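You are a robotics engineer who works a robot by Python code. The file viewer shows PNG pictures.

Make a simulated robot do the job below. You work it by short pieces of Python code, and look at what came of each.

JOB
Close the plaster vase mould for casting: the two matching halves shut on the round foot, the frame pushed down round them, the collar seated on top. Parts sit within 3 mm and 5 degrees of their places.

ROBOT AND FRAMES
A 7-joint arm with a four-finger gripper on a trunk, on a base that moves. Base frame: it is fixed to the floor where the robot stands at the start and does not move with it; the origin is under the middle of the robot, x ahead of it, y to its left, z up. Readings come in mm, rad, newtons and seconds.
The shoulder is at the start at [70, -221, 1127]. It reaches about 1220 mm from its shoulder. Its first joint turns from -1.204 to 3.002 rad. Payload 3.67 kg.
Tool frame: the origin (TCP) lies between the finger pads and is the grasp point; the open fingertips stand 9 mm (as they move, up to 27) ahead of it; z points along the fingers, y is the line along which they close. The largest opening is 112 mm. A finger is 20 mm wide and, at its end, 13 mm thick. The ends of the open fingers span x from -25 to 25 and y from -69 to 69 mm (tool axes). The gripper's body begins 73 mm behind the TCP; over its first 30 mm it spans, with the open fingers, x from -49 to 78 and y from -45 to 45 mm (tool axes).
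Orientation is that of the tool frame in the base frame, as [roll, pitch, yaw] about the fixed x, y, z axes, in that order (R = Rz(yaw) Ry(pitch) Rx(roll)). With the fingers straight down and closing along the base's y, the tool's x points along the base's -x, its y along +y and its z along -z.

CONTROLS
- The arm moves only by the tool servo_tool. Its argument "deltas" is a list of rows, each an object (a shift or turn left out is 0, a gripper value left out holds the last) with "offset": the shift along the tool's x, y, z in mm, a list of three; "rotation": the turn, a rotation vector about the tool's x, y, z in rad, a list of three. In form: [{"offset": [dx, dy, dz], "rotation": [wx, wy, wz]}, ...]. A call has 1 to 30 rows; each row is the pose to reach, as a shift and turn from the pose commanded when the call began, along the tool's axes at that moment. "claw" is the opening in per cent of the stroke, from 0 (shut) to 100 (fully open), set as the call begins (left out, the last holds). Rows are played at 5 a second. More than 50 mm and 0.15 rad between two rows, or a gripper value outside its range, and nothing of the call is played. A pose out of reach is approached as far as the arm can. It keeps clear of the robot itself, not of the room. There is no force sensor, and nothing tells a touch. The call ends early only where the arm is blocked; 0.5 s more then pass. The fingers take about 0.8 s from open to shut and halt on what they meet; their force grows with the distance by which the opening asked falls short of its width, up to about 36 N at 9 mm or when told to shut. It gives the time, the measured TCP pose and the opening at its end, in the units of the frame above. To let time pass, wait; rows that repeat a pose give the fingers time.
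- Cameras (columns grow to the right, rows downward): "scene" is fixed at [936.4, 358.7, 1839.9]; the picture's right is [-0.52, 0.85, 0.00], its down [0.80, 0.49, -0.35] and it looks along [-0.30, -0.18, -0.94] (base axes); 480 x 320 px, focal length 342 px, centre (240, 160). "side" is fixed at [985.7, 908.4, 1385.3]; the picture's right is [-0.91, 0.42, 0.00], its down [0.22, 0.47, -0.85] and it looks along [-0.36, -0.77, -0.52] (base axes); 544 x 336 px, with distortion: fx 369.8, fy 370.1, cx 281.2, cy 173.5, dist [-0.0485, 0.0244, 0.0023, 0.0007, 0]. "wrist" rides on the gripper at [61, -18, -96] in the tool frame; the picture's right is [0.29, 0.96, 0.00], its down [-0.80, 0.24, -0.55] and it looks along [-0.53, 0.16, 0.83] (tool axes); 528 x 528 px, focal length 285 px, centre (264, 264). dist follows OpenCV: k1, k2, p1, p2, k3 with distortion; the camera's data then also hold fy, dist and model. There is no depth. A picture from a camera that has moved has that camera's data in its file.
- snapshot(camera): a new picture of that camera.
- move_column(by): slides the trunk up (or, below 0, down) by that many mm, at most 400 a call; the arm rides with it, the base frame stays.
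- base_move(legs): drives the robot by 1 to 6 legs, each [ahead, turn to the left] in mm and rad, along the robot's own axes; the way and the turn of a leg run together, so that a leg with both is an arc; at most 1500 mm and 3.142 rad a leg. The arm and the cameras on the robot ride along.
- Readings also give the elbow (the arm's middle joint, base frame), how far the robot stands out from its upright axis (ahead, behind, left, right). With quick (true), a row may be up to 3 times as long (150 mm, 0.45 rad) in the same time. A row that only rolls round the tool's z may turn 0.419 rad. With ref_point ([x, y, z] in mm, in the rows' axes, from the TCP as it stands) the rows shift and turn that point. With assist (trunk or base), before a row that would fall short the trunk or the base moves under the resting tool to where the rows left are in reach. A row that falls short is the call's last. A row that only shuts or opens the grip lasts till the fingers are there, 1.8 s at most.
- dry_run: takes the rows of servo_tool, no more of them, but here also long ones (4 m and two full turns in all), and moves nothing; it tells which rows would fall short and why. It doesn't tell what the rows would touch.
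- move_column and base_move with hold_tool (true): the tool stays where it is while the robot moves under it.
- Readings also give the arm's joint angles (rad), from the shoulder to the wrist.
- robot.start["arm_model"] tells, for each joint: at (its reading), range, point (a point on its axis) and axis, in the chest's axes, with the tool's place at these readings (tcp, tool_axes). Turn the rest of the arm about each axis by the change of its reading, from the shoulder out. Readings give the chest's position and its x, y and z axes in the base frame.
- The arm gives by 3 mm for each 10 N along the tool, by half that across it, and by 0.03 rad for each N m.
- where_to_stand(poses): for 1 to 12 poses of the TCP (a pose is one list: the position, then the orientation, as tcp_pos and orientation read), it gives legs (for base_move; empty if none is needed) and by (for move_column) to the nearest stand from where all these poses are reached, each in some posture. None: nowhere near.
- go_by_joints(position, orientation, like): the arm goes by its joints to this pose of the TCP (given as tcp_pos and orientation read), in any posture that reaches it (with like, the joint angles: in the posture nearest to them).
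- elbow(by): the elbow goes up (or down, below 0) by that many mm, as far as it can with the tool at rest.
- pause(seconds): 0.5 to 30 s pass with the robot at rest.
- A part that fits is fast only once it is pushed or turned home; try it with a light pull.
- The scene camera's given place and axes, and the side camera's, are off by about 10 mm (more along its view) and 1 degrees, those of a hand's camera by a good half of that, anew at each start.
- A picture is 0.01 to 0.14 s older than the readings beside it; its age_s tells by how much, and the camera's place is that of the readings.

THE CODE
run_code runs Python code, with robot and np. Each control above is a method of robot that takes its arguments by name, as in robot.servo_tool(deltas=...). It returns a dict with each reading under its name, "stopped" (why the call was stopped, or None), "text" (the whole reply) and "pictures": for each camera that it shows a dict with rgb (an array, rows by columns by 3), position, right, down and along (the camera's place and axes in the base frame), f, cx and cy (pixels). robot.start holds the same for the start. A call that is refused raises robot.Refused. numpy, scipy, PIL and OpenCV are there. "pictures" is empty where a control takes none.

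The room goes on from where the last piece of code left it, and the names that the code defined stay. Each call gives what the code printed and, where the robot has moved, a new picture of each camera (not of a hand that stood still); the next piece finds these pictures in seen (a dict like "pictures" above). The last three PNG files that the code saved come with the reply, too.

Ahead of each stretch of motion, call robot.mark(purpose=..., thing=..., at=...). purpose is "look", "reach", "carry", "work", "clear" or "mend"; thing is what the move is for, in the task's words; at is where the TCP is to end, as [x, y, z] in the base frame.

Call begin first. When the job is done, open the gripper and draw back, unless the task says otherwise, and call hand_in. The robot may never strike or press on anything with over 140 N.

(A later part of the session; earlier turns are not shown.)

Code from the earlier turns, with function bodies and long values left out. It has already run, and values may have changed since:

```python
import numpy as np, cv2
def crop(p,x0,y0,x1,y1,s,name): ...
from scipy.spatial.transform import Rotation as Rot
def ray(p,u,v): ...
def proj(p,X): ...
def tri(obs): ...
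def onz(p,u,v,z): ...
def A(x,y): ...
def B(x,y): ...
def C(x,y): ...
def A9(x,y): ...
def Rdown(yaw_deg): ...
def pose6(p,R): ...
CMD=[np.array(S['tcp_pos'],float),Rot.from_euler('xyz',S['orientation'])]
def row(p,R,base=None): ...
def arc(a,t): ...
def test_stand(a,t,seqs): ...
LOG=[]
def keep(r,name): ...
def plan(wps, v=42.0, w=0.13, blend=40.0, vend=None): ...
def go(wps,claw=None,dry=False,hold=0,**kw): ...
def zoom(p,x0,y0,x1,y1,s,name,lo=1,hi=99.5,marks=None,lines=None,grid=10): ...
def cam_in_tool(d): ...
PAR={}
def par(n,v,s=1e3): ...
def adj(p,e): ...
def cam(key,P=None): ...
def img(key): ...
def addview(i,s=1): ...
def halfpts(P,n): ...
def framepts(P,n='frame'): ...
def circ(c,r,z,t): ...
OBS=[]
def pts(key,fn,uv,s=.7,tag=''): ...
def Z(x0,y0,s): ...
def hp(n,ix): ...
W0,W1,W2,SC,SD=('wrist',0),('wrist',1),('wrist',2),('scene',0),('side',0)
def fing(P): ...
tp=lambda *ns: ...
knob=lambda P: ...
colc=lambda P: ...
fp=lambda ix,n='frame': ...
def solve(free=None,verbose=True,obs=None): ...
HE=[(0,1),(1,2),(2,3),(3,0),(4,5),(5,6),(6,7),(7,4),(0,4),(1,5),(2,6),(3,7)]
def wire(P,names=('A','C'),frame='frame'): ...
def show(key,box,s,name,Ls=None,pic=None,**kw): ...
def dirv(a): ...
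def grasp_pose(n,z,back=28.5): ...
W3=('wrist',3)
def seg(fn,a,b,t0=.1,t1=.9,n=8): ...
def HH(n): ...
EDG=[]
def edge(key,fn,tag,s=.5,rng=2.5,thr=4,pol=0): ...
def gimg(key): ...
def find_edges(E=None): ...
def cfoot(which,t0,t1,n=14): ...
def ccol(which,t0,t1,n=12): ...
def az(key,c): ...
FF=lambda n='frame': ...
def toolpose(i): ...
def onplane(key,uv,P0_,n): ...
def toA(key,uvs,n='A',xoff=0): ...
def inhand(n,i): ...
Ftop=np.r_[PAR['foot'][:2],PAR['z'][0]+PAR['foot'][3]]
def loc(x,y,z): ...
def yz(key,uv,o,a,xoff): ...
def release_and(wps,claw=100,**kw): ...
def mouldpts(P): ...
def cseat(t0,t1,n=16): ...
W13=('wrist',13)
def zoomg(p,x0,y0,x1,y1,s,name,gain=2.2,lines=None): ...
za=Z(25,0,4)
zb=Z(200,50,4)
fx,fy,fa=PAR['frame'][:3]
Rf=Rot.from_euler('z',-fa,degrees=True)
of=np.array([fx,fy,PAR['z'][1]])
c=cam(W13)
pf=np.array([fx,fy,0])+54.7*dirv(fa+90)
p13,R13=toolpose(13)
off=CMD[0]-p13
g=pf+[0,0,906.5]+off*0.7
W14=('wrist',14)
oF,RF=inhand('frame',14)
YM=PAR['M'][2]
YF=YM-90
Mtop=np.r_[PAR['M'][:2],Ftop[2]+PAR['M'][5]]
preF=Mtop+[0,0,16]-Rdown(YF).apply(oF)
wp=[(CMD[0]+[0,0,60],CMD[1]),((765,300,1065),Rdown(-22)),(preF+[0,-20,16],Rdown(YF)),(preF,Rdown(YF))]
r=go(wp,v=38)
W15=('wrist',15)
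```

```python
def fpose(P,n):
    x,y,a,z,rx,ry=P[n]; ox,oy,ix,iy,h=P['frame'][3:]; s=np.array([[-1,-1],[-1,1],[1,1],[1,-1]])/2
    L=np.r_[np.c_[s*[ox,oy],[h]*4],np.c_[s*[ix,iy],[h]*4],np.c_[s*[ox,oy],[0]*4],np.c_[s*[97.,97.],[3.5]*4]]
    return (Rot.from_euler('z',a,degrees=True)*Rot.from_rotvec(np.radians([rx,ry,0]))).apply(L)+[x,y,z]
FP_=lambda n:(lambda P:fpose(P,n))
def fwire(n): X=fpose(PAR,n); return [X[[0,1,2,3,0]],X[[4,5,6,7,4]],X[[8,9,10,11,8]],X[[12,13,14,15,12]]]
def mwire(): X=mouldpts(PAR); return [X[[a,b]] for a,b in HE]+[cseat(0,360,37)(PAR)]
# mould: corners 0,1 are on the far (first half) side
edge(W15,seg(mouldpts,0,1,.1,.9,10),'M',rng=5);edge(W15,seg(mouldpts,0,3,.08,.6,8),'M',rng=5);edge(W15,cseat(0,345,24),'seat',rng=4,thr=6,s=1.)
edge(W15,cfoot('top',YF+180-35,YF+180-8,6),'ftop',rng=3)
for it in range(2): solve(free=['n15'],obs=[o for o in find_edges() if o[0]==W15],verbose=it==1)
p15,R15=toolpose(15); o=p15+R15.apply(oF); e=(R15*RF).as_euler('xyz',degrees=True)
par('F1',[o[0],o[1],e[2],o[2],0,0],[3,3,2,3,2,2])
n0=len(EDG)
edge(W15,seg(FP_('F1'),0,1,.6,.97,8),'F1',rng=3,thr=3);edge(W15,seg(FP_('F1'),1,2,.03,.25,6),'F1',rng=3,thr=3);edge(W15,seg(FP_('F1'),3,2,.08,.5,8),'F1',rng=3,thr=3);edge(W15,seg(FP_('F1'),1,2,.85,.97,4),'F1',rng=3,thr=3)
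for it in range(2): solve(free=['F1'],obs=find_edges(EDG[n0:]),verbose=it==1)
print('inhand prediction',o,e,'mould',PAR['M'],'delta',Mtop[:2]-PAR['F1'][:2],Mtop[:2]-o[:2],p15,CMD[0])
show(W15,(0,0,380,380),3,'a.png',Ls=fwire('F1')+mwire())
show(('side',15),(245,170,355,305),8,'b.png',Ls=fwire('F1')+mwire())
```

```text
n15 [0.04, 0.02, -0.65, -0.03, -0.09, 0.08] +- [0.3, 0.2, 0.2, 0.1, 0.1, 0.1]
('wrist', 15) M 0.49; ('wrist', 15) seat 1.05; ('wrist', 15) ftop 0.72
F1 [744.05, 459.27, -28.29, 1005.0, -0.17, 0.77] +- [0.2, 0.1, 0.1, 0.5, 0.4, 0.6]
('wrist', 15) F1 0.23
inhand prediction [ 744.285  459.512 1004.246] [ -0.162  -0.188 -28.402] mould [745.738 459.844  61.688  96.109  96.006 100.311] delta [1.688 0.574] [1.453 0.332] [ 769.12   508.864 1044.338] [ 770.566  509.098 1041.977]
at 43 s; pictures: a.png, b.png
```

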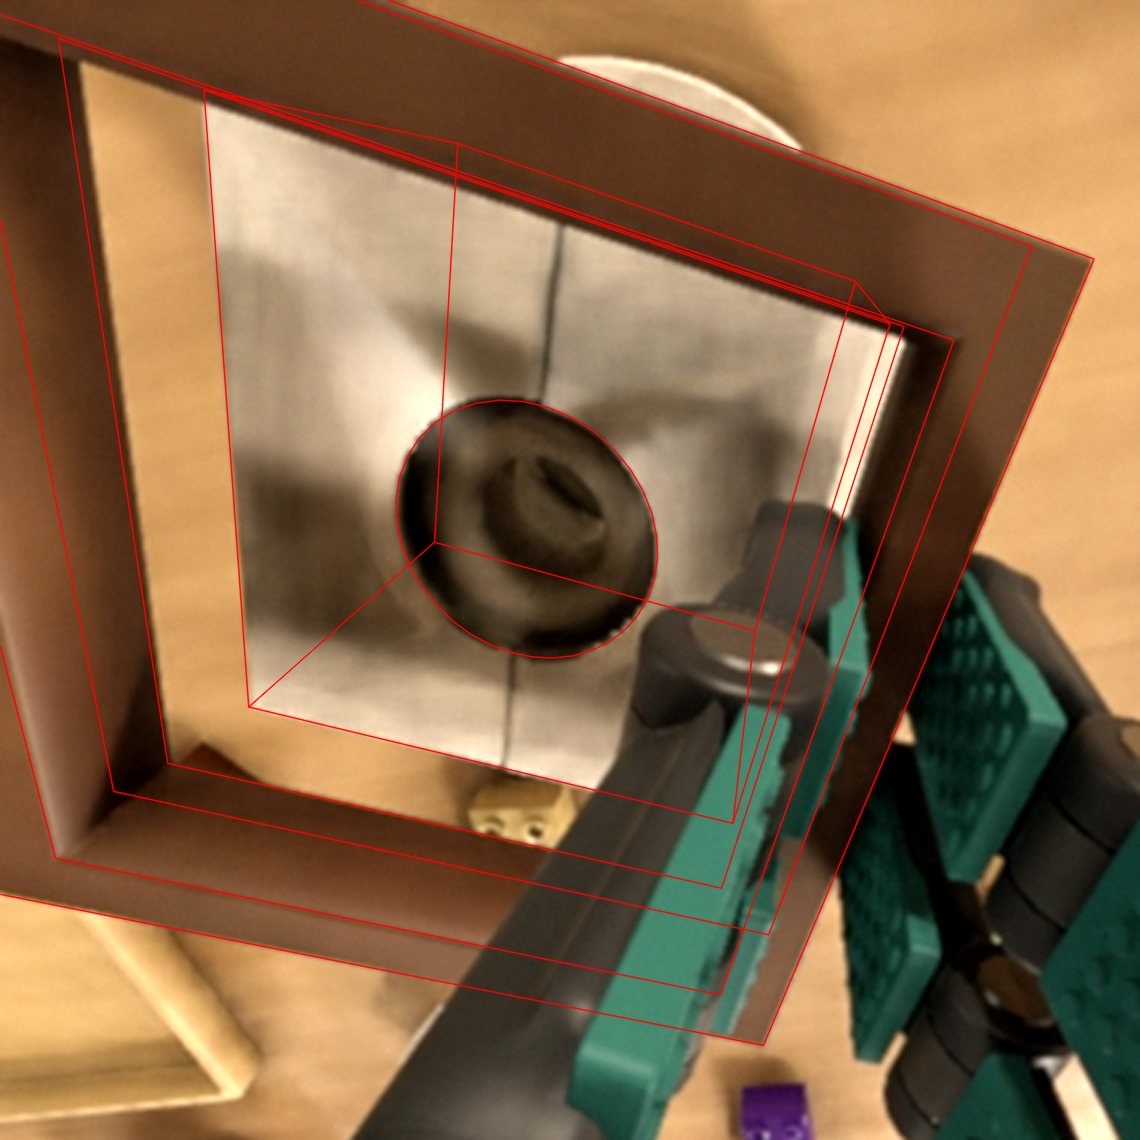

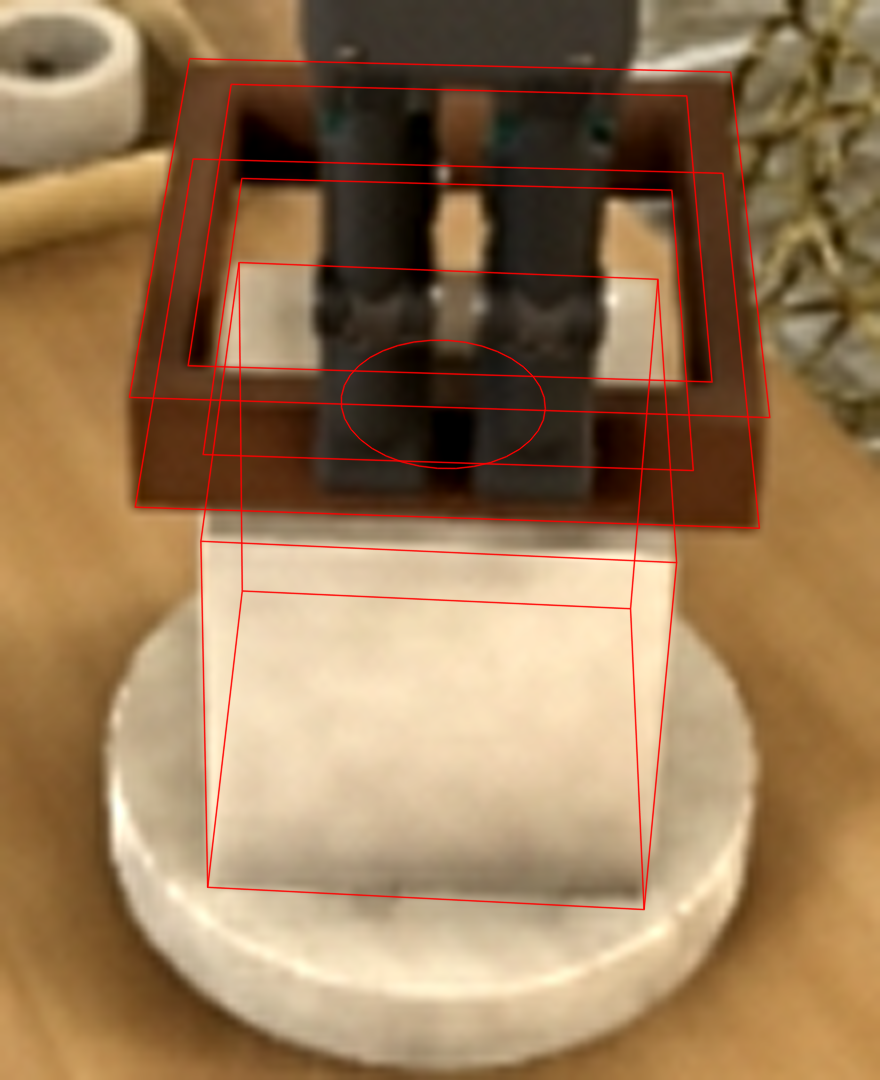

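```python
t0=CMD[0]+[1.6,0.45,0]; RFt=Rdown(YF+0.05)
r=go([(t0-[0,0,13],RFt),(t0-[0,0,30],RFt)],v=7,blend=2)
d=keep(r,'insertF'); addview(16); W16=('wrist',16)
zoom(img(W16),0,0,528,400,2,'a.png')
zoom(LOG[16]['pics']['side'],245,170,355,305,8,'b.png')
print(toolpose(16)[0])
```

```text
t 44.1 tcp [771.0, 509.4, 1012.3] err [-1.166 -0.148  0.323] rot err deg [-0.06, -0.03, 0.04] w 12.5 j [1.843, 0.019, 1.386, 1.243, 1.887, 1.497, -1.114] elbow [717.5, 34.6, 1260.6]
[ 769.91   509.589 1013.057]
at 44 s; pictures: scene, wrist, side, a.png, b.png
```

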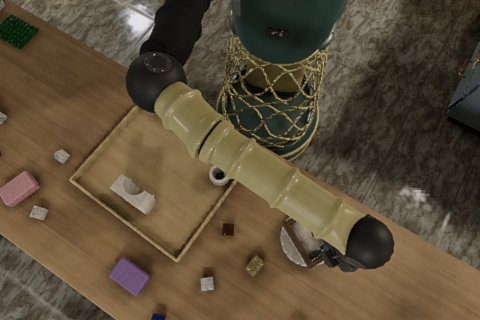

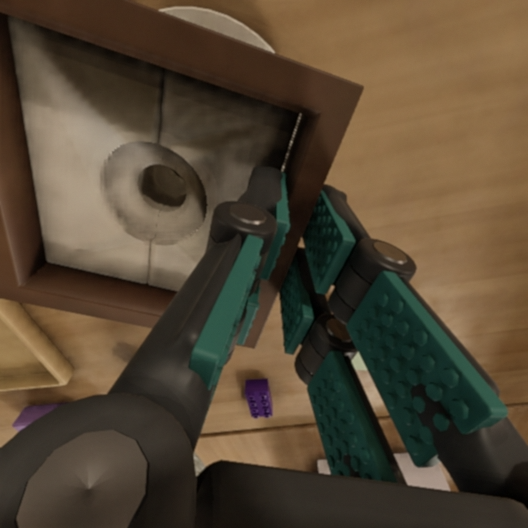

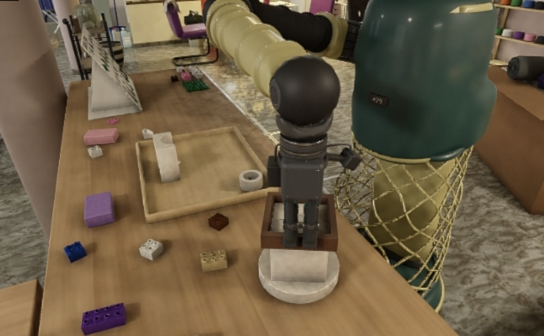

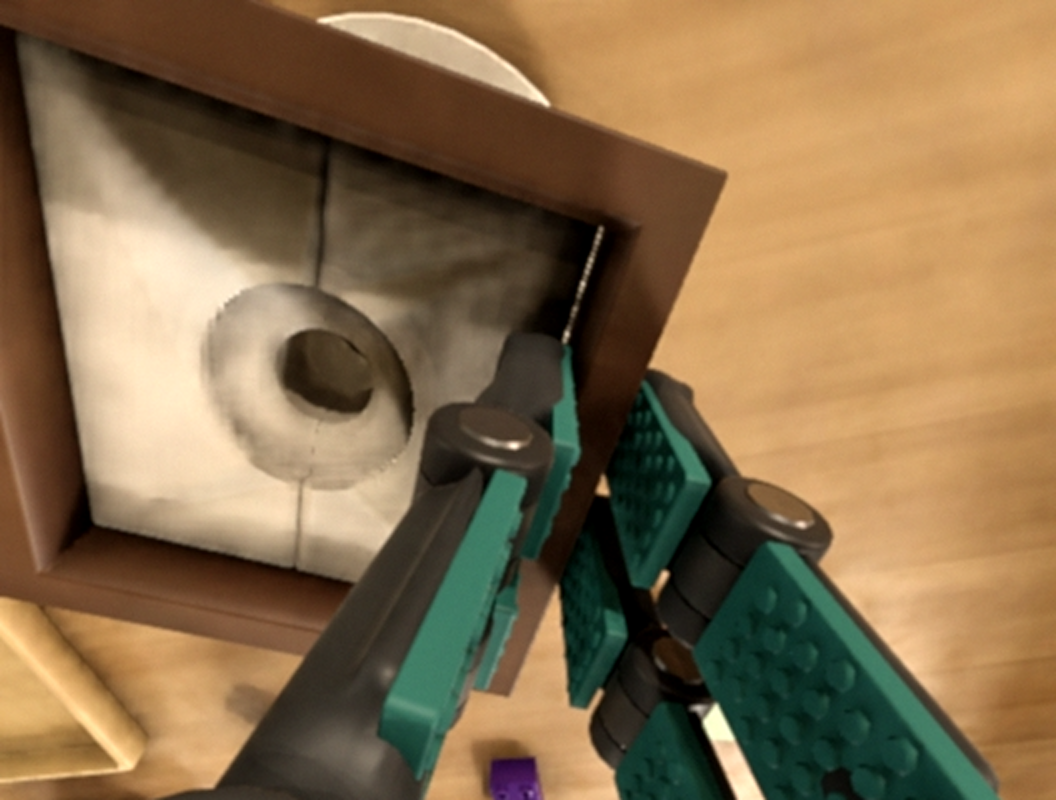

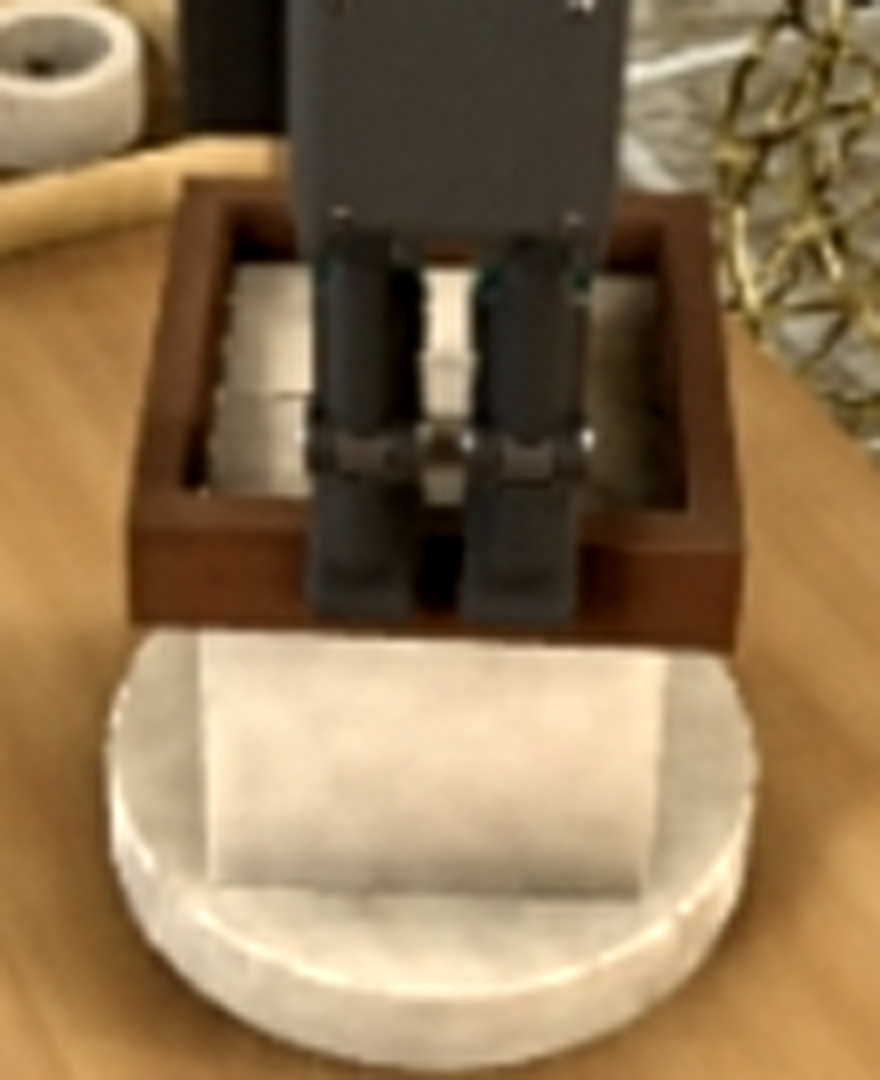

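```python
robot.mark(purpose='clear',thing='frame',at=[float(x) for x in CMD[0]])
r=robot.servo_tool(deltas=[row(*CMD)],claw=20); print(r['text'])
d=keep(r,'releaseF'); addview(17); W17=('wrist',17)
zoom(img(W17),0,0,528,400,2,'a.png')
zoom(LOG[17]['pics']['side'],245,170,355,305,8,'b.png')
```

```text
clock: 44.6
tcp_pos: [772.4, 509.1, 1012.9]
orientation: [-3.139, 0.001, 2.649]
grip_width: 22.6
joint angles: [1.843, 0.019, 1.386, 1.241, 1.888, 1.497, -1.115]
elbow: [719.9, 31.7, 1261.2]
joints allow a turn about the tool's z of: [4.538, -1.92]
trunk travel left (down, up): [-575.0, 265.0]
robot x, y, heading: [110.4, 21.5, 0.351]
stands out: [841.0, 280.0, 300.0, 300.0]
chest position: [113.3, 20.4, 1124.5]
chest axes: [[0.9396, 0.3424, -0.0001], [-0.3424, 0.9396, 0.0002], [0.0002, -0.0001, 1.0]]
at 45 s; pictures: scene, wrist, side, a.png, b.png
```

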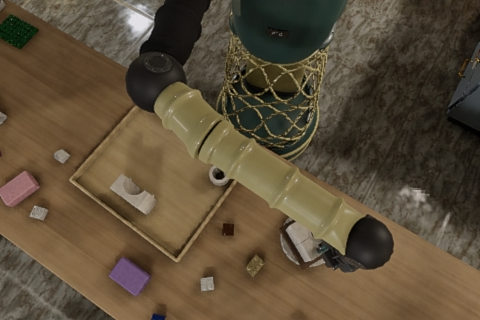

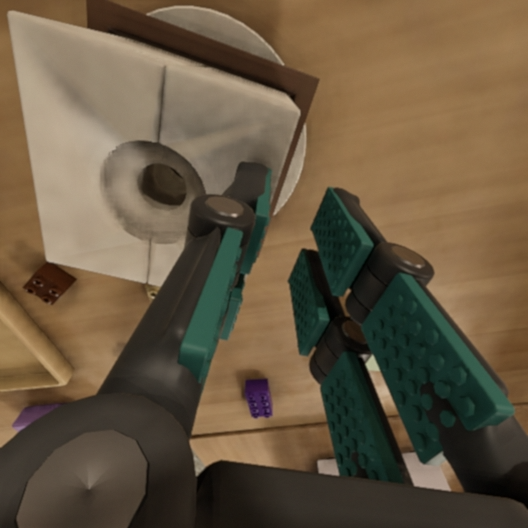

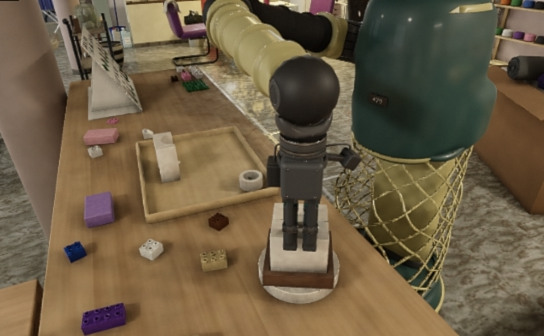

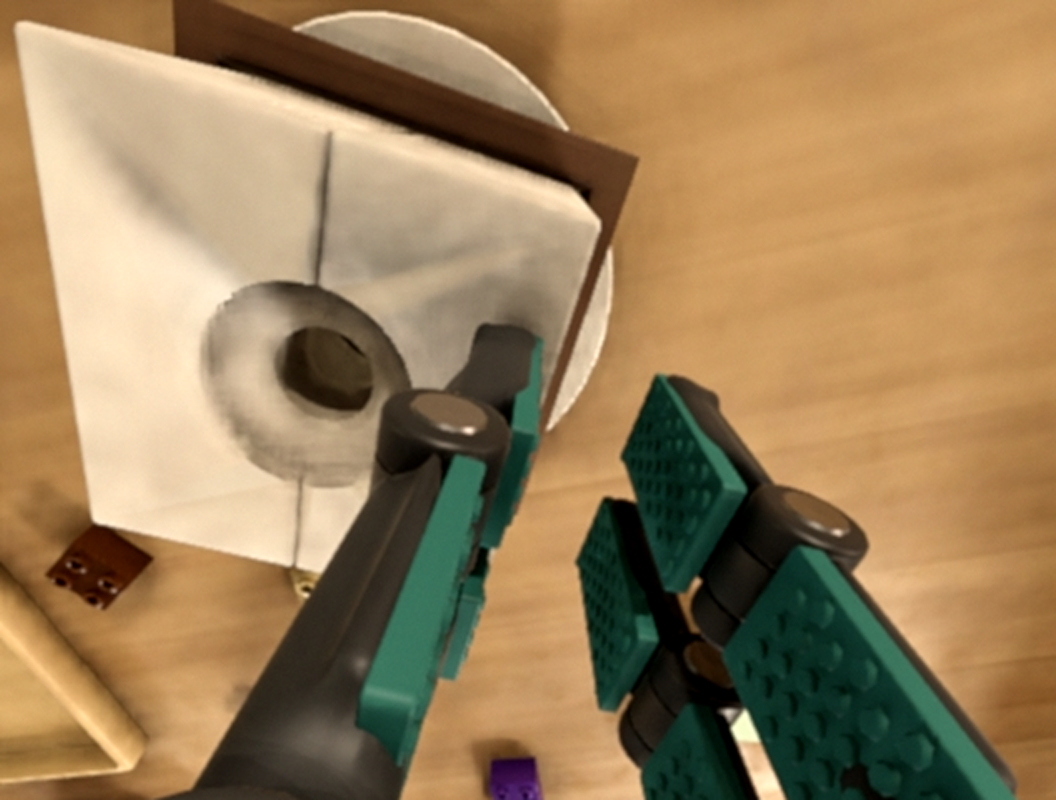

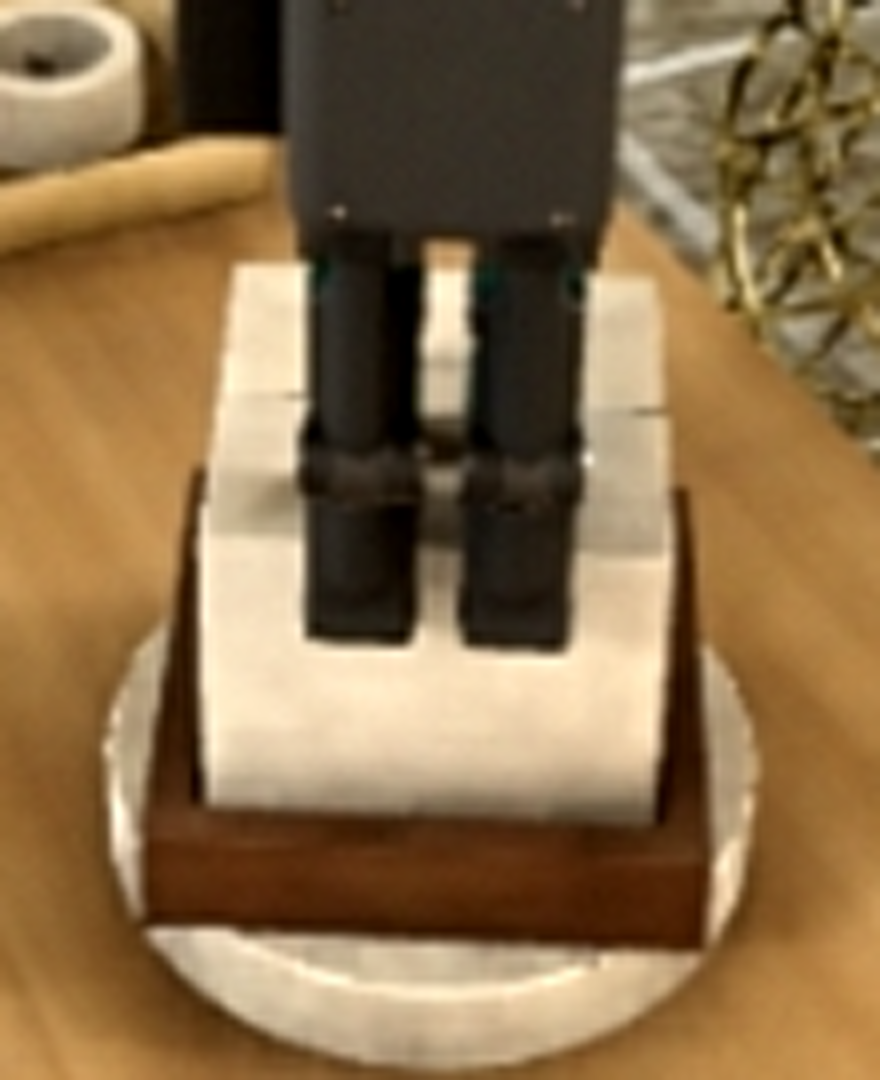

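```python
par('F2',[Mtop[0],Mtop[1],YF,Ftop[2]+3,0,0],[2,2,2,10,3,3])
SD17=('side',17);SC17=('scene',17)
print(proj(cam(SD17),fpose(PAR,'F2')[[0,1,2,3,9,10]]),Z(245,170,8)((690,490),(710,865),(143,845),(192,467),(706,950),(143,925)))
n0=len(OBS)
pts(SD17,lambda P:fpose(P,'F2')[[0,1,2,3,9,10]],Z(245,170,8)((690,490),(711,865),(143,845),(192,467),(706,950),(143,925)),.8,'F2')
pts(W17,lambda P:fpose(P,'F2')[[1]],Z(0,0,2)((639,158)),.8,'F2')
e0=len(EDG)
edge(W17,seg(mouldpts,0,1,.1,.9,10),'M',rng=5);edge(W17,seg(mouldpts,0,3,.08,.6,8),'M',rng=5);edge(W17,cfoot('top',YF+180-45,YF+180+5,8),'ftop',rng=3);edge(W17,cfoot('top',YF+90-15,YF+90+20,6),'ftop',rng=3)
for it in range(2): solve(free=['n17'],obs=find_edges(EDG[e0:]),verbose=it==1)
solve(free=['F2'],obs=OBS[n0:])
e1=len(EDG)
edge(W17,seg(FP_('F2'),0,1,.15,.95,10),'F2',rng=3);edge(W17,seg(FP_('F2'),1,2,.03,.6,8),'F2',rng=3);edge(W17,seg(FP_('F2'),0,3,.02,.1,3),'F2',rng=3)
edge(SD17,seg(FP_('F2'),9,10,.1,.9,10),'F2',rng=2);edge(SD17,seg(FP_('F2'),0,1,.1,.9),'F2',rng=2);edge(SD17,seg(FP_('F2'),2,3,.1,.9),'F2',rng=2)
for it in range(2): solve(free=['F2'],obs=OBS[n0:]+find_edges(EDG[e1:]),verbose=it==1)
print(Ftop)
show(SD17,(245,190,355,305),9,'a.png',Ls=fwire('F2')+wire(PAR,names=(),frame=None)[:3])
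show(W17,(0,0,340,240),3,'b.png',Ls=fwire('F2')+mwire()+wire(PAR,names=(),frame=None)[:3])
show(SC17,(270,200,350,275),12,'c.png',Ls=fwire('F2')[:3])
```

```text
[[330.679 229.714]
 [334.144 276.914]
 [261.979 273.304]
 [268.688 227.014]
 [332.889 288.128]
 [262.392 284.492]] [(330.8125, 230.8125), (333.3125, 277.6875), (262.4375, 275.1875), (268.5625, 227.9375), (332.8125, 288.3125), (262.4375, 285.1875)]
n17 [0.81, 0.19, -0.91, -0.0, 0.08, 0.03] +- [0.2, 0.2, 0.2, 0.1, 0.1, 0.1]
('wrist', 17) M 0.09; ('wrist', 17) ftop 0.16
F2 [745.51, 459.59, -28.61, 885.87, -0.1, 0.87] +- [0.8, 0.5, 0.5, 1.0, 0.9, 0.8]
('side', 17) F2 0.40; ('wrist', 17) F2 0.13
F2 [745.83, 459.82, -28.57, 885.59, 0.68, 0.62] +- [0.2, 0.2, 0.1, 0.3, 0.4, 0.5]
('side', 17) F2 0.31; ('wrist', 17) F2 0.12
[745.968 459.583 885.451]
at 45 s; pictures: a.png, b.png, c.png
```

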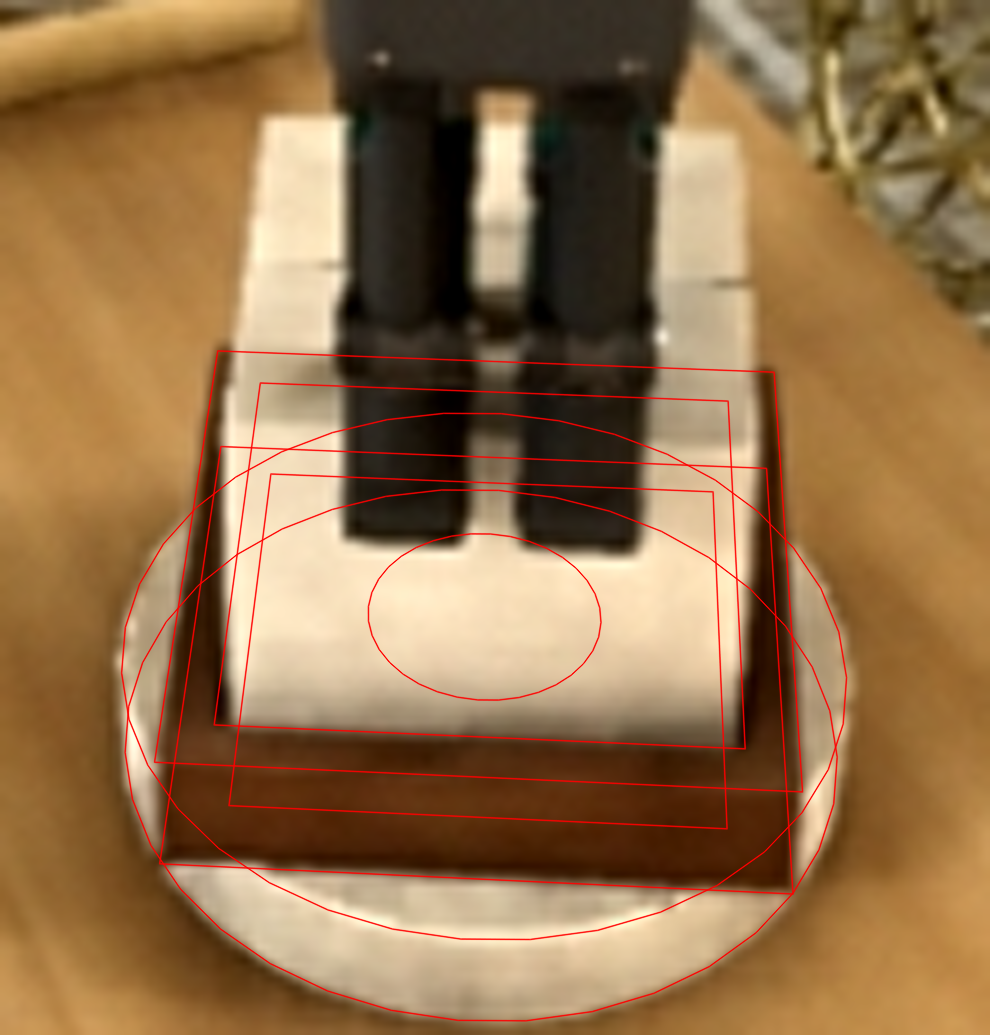

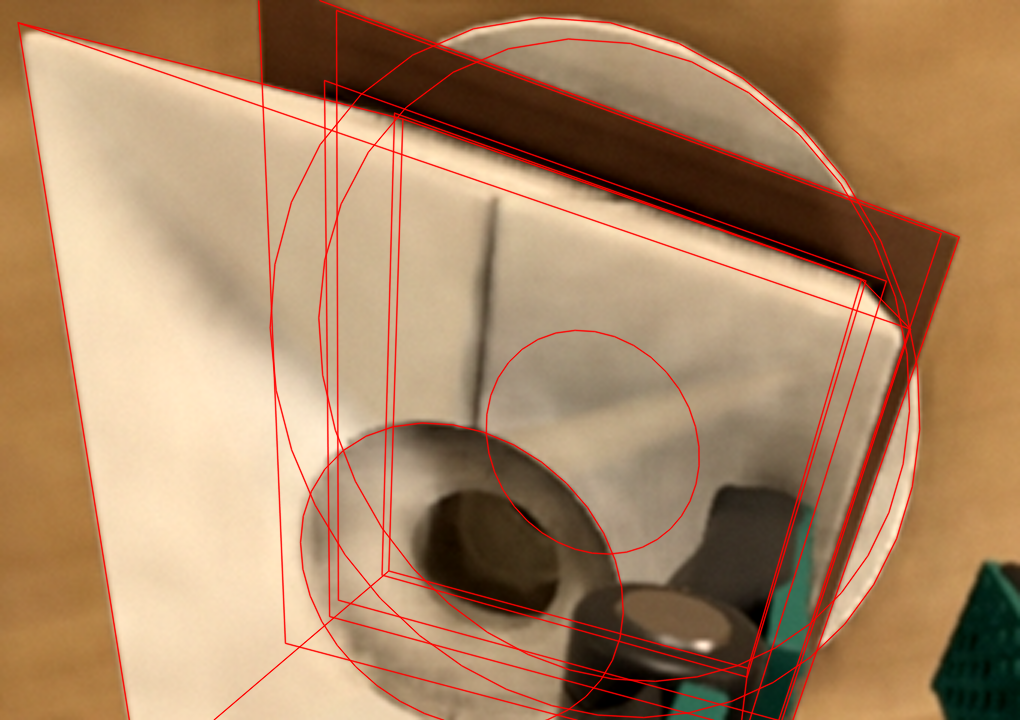

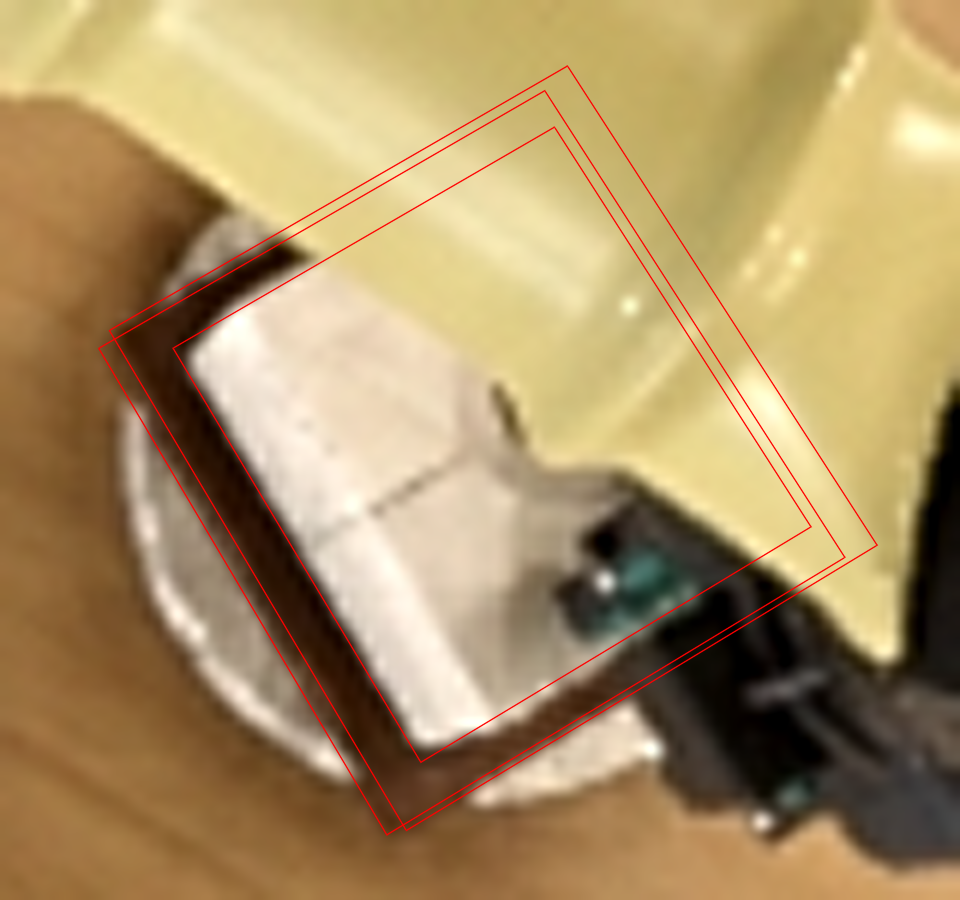

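```python
cx,cy=PAR['collar'][:2]; YK=-20.
gk=np.array([cx+1.2,cy+0.3,910.])
wp=[(CMD[0]+[0,0,35],CMD[1]),((745,330,1040),Rdown(-24)),(gk+[0,0,70],Rdown(YK)),(gk,Rdown(YK))]
go(wp,dry=True)
robot.mark(purpose='reach',thing='collar',at=[float(x) for x in gk])
r=go(wp,claw=67,v=36,blend=35); d=keep(r,'atK'); addview(18); W18=('wrist',18)
show(W18,(100,60,460,360),3,'a.png',Ls=wire(PAR,names=(),frame=None))
zoom(LOG[18]['pics']['side'],215,140,355,305,6,'b.png')
zoom(LOG[18]['pics']['scene'],270,195,355,275,11,'c.png')
```

```text
13 rows every row is in reach
t 48.1 tcp [725.2, 156.7, 910.3] err [-2.096  0.538  0.3  ] rot err deg [0.07, -0.09, 0.08] w 74.7 j [1.829, 0.705, 1.281, 2.086, 1.681, 1.37, -1.103] elbow [744.3, -315.5, 1222.3]
at 48 s; pictures: scene, wrist, side, a.png, b.png, c.png
```

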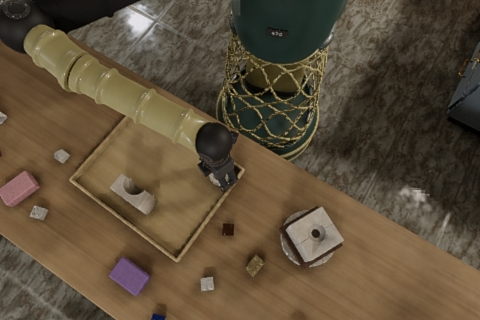

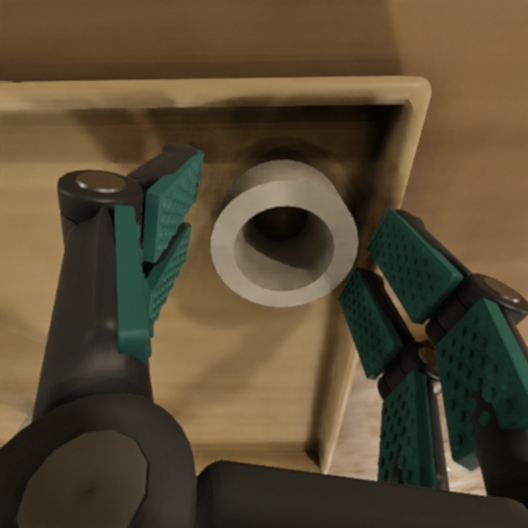

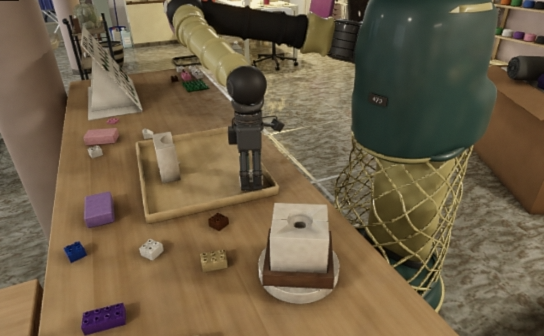

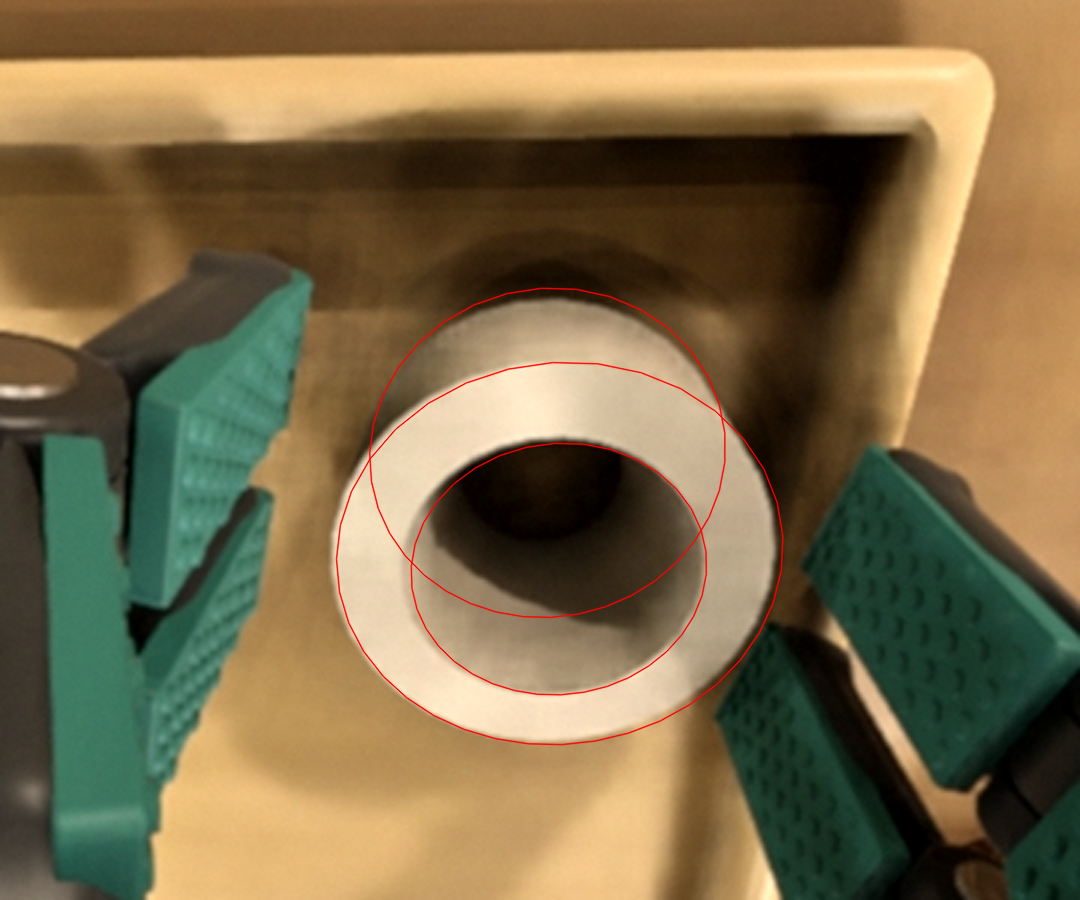

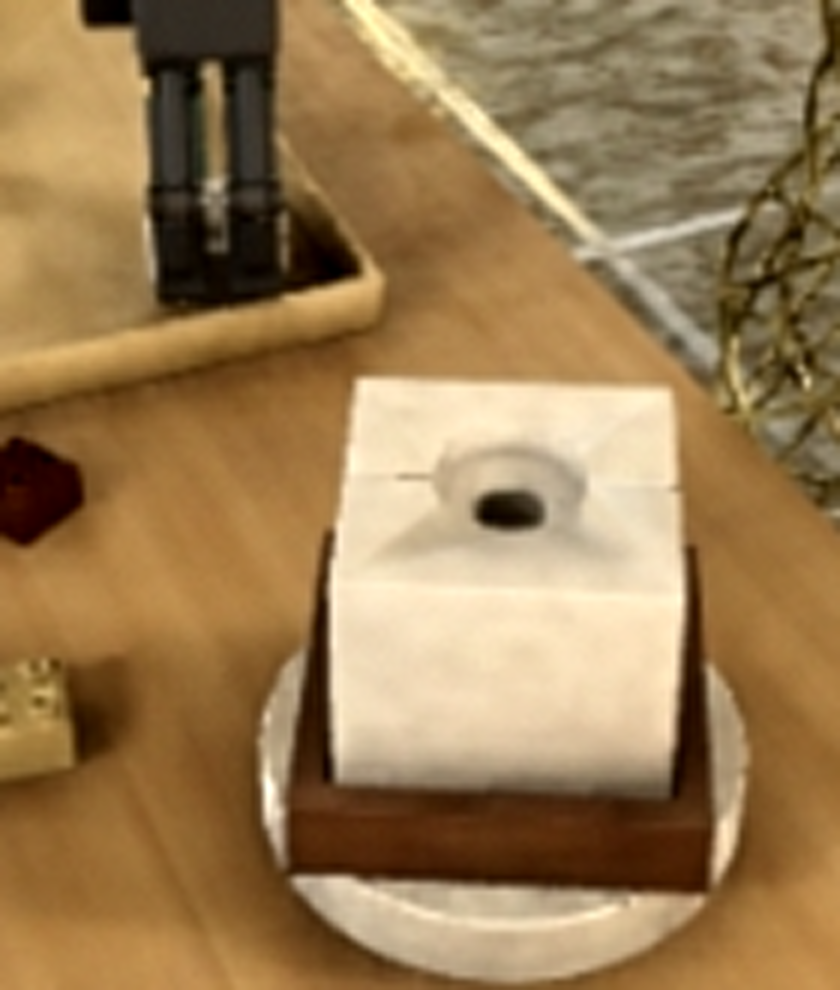

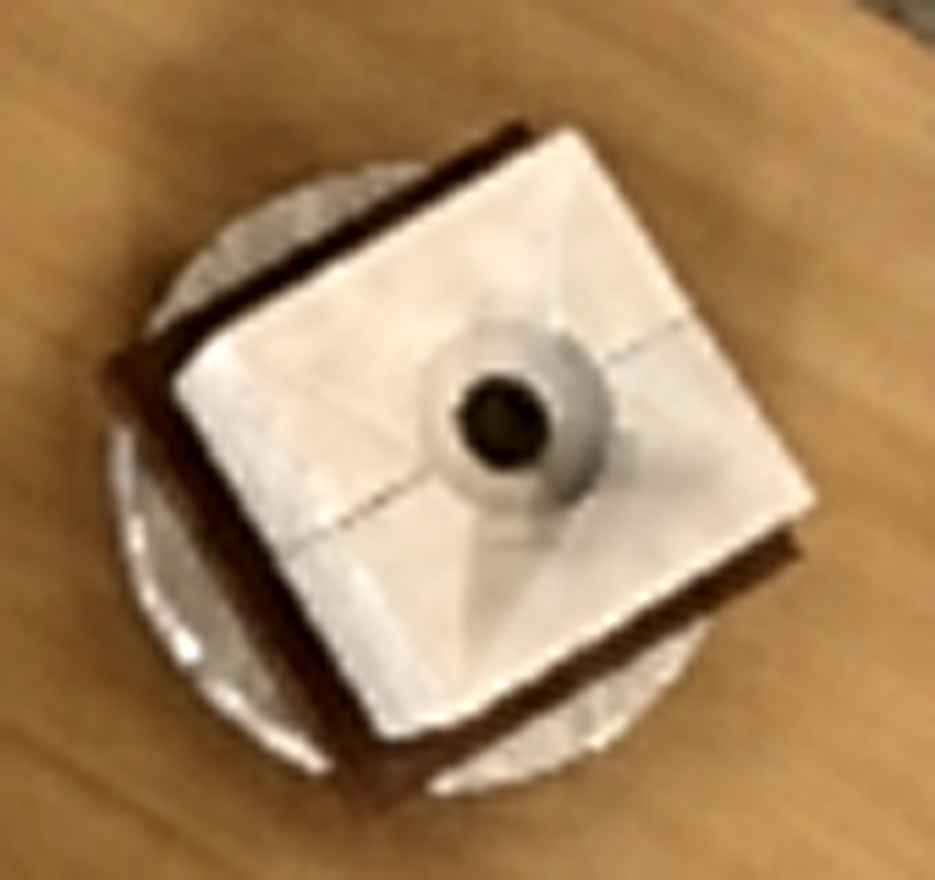

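```python
r=robot.servo_tool(deltas=[row(*CMD)],claw=35); print(r['grip_width'])
d=keep(r,'gripK'); addview(19); W19=('wrist',19)
e0=len(EDG)
edge(W19,ccol('in',0,345,20),'col',rng=4);edge(W19,ccol('top',YK-50,YK+50,8),'col',rng=4)
for it in range(2): solve(free=['n19'],obs=find_edges(EDG[e0:]),verbose=it==1)
p19,R19=toolpose(19); oK=R19.inv().apply(np.r_[PAR['collar'][:2],PAR['z'][1]]-p19); print(oK)
if 50<r['grip_width']<62:
    preK=Mtop+[0,0,14]-Rdown(YK).apply(oK)
    wp=[(CMD[0]+[0,0,70],CMD[1]),((738,330,1068),Rdown(YK)),(preK+[0,-12,20],Rdown(YK)),(preK,Rdown(YK))]
    robot.mark(purpose='carry',thing='collar',at=[float(x) for x in preK-[0,0,21]])
    r=go(wp,v=38); d=keep(r,'preplaceK'); addview(20); W20=('wrist',20)
    show(W20,(100,20,460,360),3,'a.png',Ls=mwire())
    zoom(LOG[20]['pics']['side'],245,165,355,305,7,'b.png')
```

```text
55.4
n19 [1.56, 0.81, 1.04, -0.05, 0.04, -0.0] +- [0.2, 0.2, 0.2, 0.1, 0.1, 0.1]
('wrist', 19) col 1.26
[ 0.568 -0.004 43.978]
t 51.6 tcp [746.0, 459.7, 1044.2] err [-0.273  0.046  0.46 ] rot err deg [0.12, -0.1, 0.03] w 55.4 j [1.89, 0.12, 1.412, 1.421, 1.901, 1.504, -1.18] elbow [729.5, -21.2, 1286.1]
at 52 s; pictures: scene, wrist, side, a.png, b.png
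```

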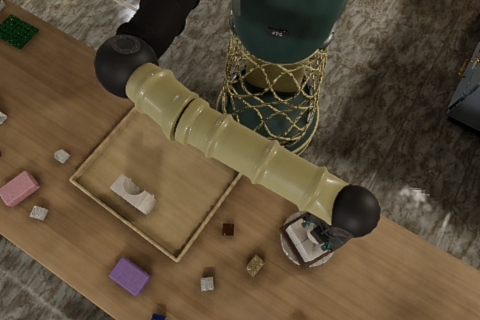

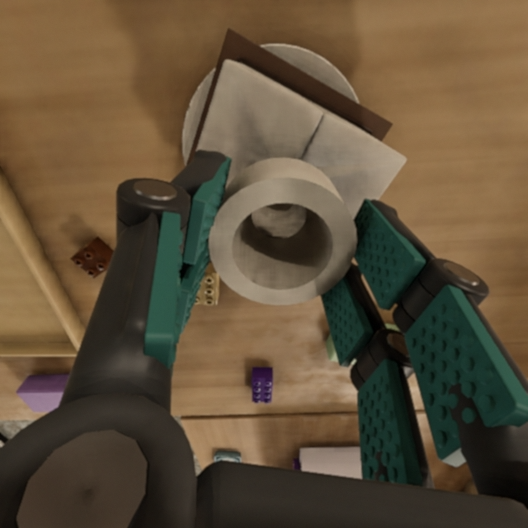

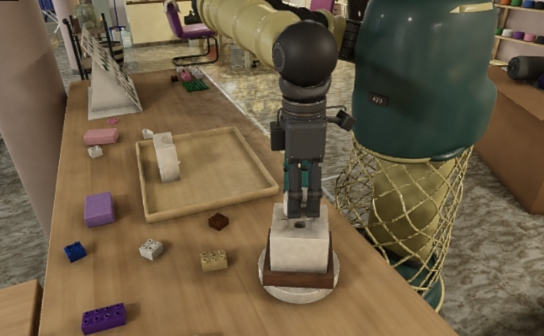

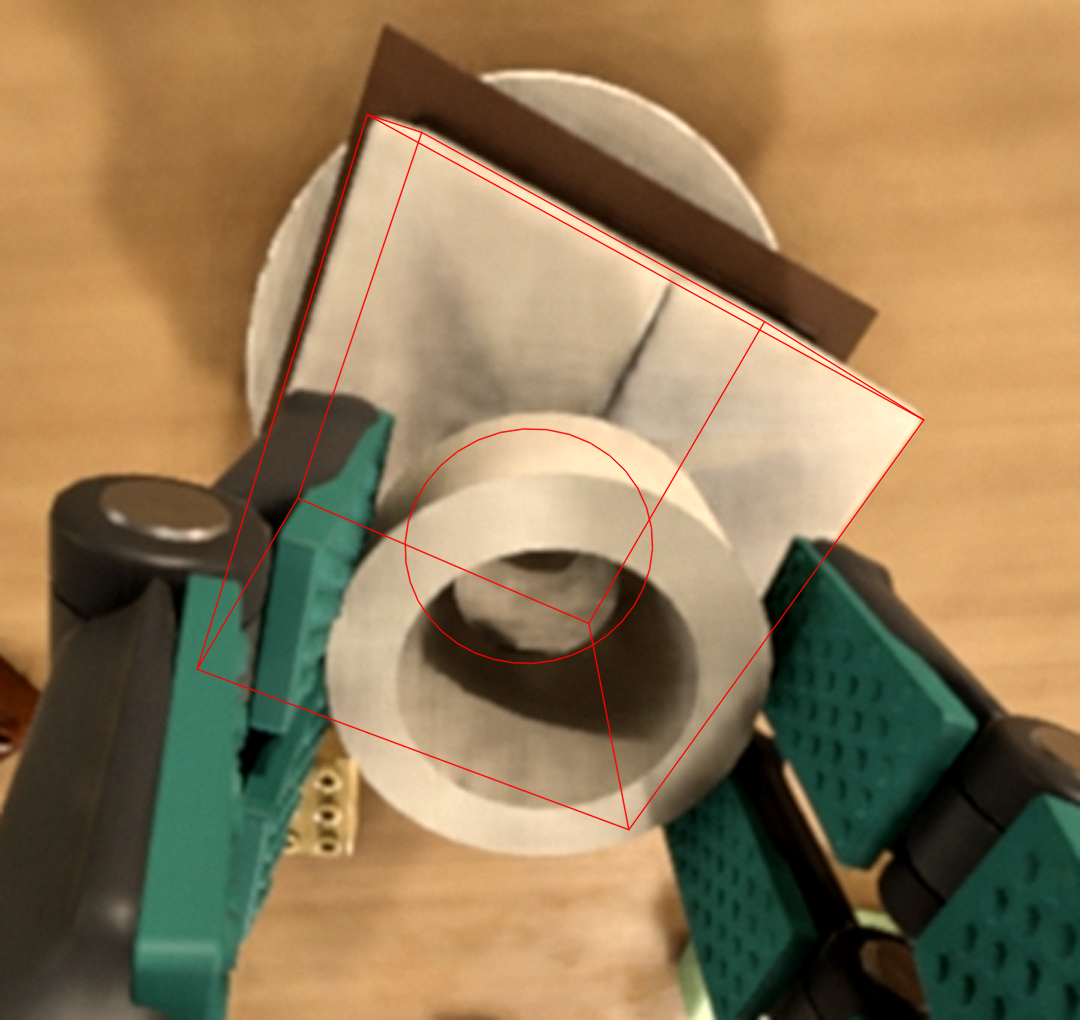

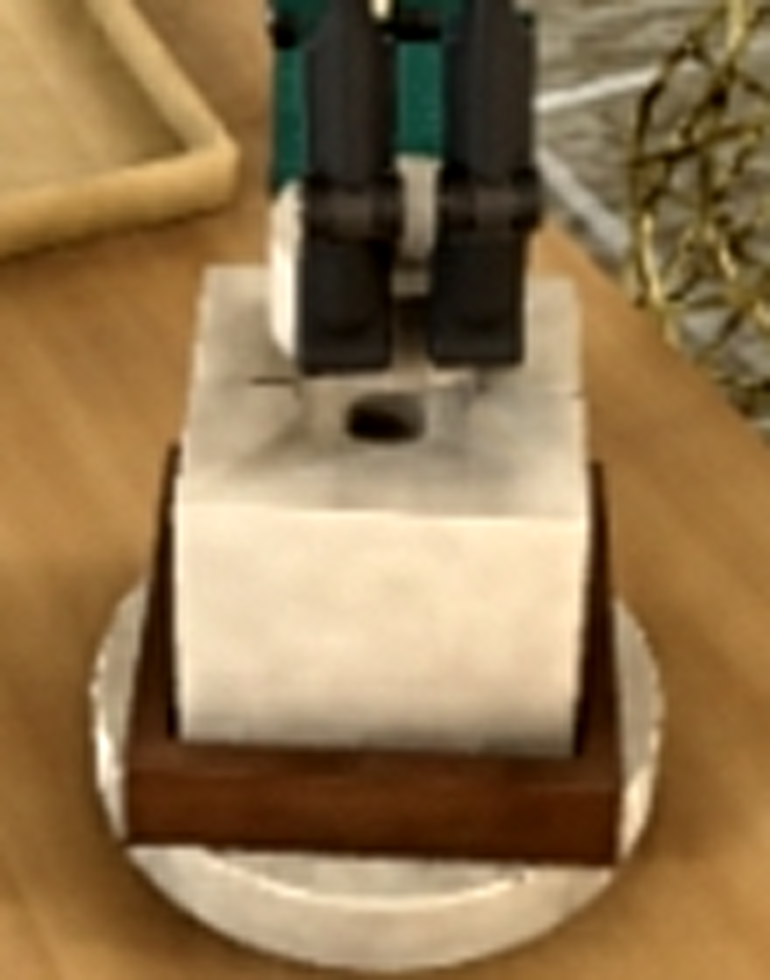

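```python
e0=len(EDG)
edge(W20,seg(mouldpts,0,1,.6,.95,8),'M',rng=4);edge(W20,seg(mouldpts,1,2,.04,.25,6),'M',rng=4);edge(W20,seg(mouldpts,2,1,.75,.96,3),'M',rng=4)
edge(W20,seg(FP_('F2'),0,1,.05,.95,10),'F2',rng=4);edge(W20,seg(FP_('F2'),0,3,.02,.2,4),'F2',rng=4);edge(W20,seg(FP_('F2'),1,2,.02,.1,3),'F2',rng=4)
edge(W20,cfoot('top',YF+180-20,YF+180+25,8),'ftop',rng=4);edge(W20,cfoot('top',YF-90-45,YF-90+5,8),'ftop',rng=4)
X=mouldpts(PAR); print(proj(cam(W20),X[:4]))
EDG[e0:e0+3]=[]
edge(W20,seg(mouldpts,1,2,.05,.9,10),'M',rng=3,thr=8) if 0 else None
edge(W20,seg(mouldpts,0,1,.55,.95,6),'M',rng=3);edge(W20,seg(mouldpts,2,3,.03,.25,6),'M',rng=3)
for it in range(2): solve(free=['n20'],obs=find_edges(EDG[e0:]),verbose=it==1)
p20,R20=toolpose(20); oW=p20+R20.apply(oK); print('pred',oW,Mtop-oW)
par('K',[oW[0],oW[1],oW[2]+PAR['collar'][4],0,0,29.3,19.5],[3,3,3,2,2,.2,.2])
def ck(n,which,t0,t1,m=16):
    t=np.radians(np.linspace(t0,t1,m))
    def f(P):
        x,y,z,rx,ry,ro,ri=P[n]; r=ri if which=='in' else ro; dz=-(P['collar'][4]-P['colsp'][0]) if which=='bot' else 0
        return Rot.from_rotvec(np.radians([rx,ry,0])).apply(np.c_[r*np.cos(t),r*np.sin(t),dz+0*t])+[x,y,z]
    return f
e1=len(EDG)
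edge(W20,ck('K','in',0,345,24),'K',rng=3);edge(W20,ck('K','top',YK-40,YK+30,8),'K',rng=3);edge(W20,ck('K','top',YK+150,YK+240,8),'K',rng=2);edge(W20,ck('K','bot',YK+150,YK+230,8),'Kb',rng=3,thr=3)
for it in range(2): solve(free=['K'],obs=find_edges(EDG[e1:]),verbose=it==1)
show(W20,(160,20,420,320),4,'a.png',Ls=mwire()+fwire('F2')[:1]+[ck('K',w,0,360,37)(PAR) for w in ('in','top','bot')])
```

```text
[[165.178 242.601]
 [221.867  57.682]
 [407.435 159.479]
 [309.13  296.093]]
n20 [-0.55, 1.32, -1.19, -0.0, -0.12, -0.1] +- [0.2, 0.3, 0.2, 0.1, 0.1, 0.1]
('wrist', 20) F2 0.50; ('wrist', 20) ftop 0.66; ('wrist', 20) M 0.29
pred [ 745.291  460.238 1001.367] [  0.447  -0.394 -15.605]
K [745.91, 460.03, 1034.8, -0.06, 0.27, 29.08, 19.83] +- [0.3, 0.1, 0.5, 0.3, 0.2, 0.2, 0.1]
('wrist', 20) K 0.29; ('wrist', 20) Kb 0.20
at 52 s; pictures: a.png
```

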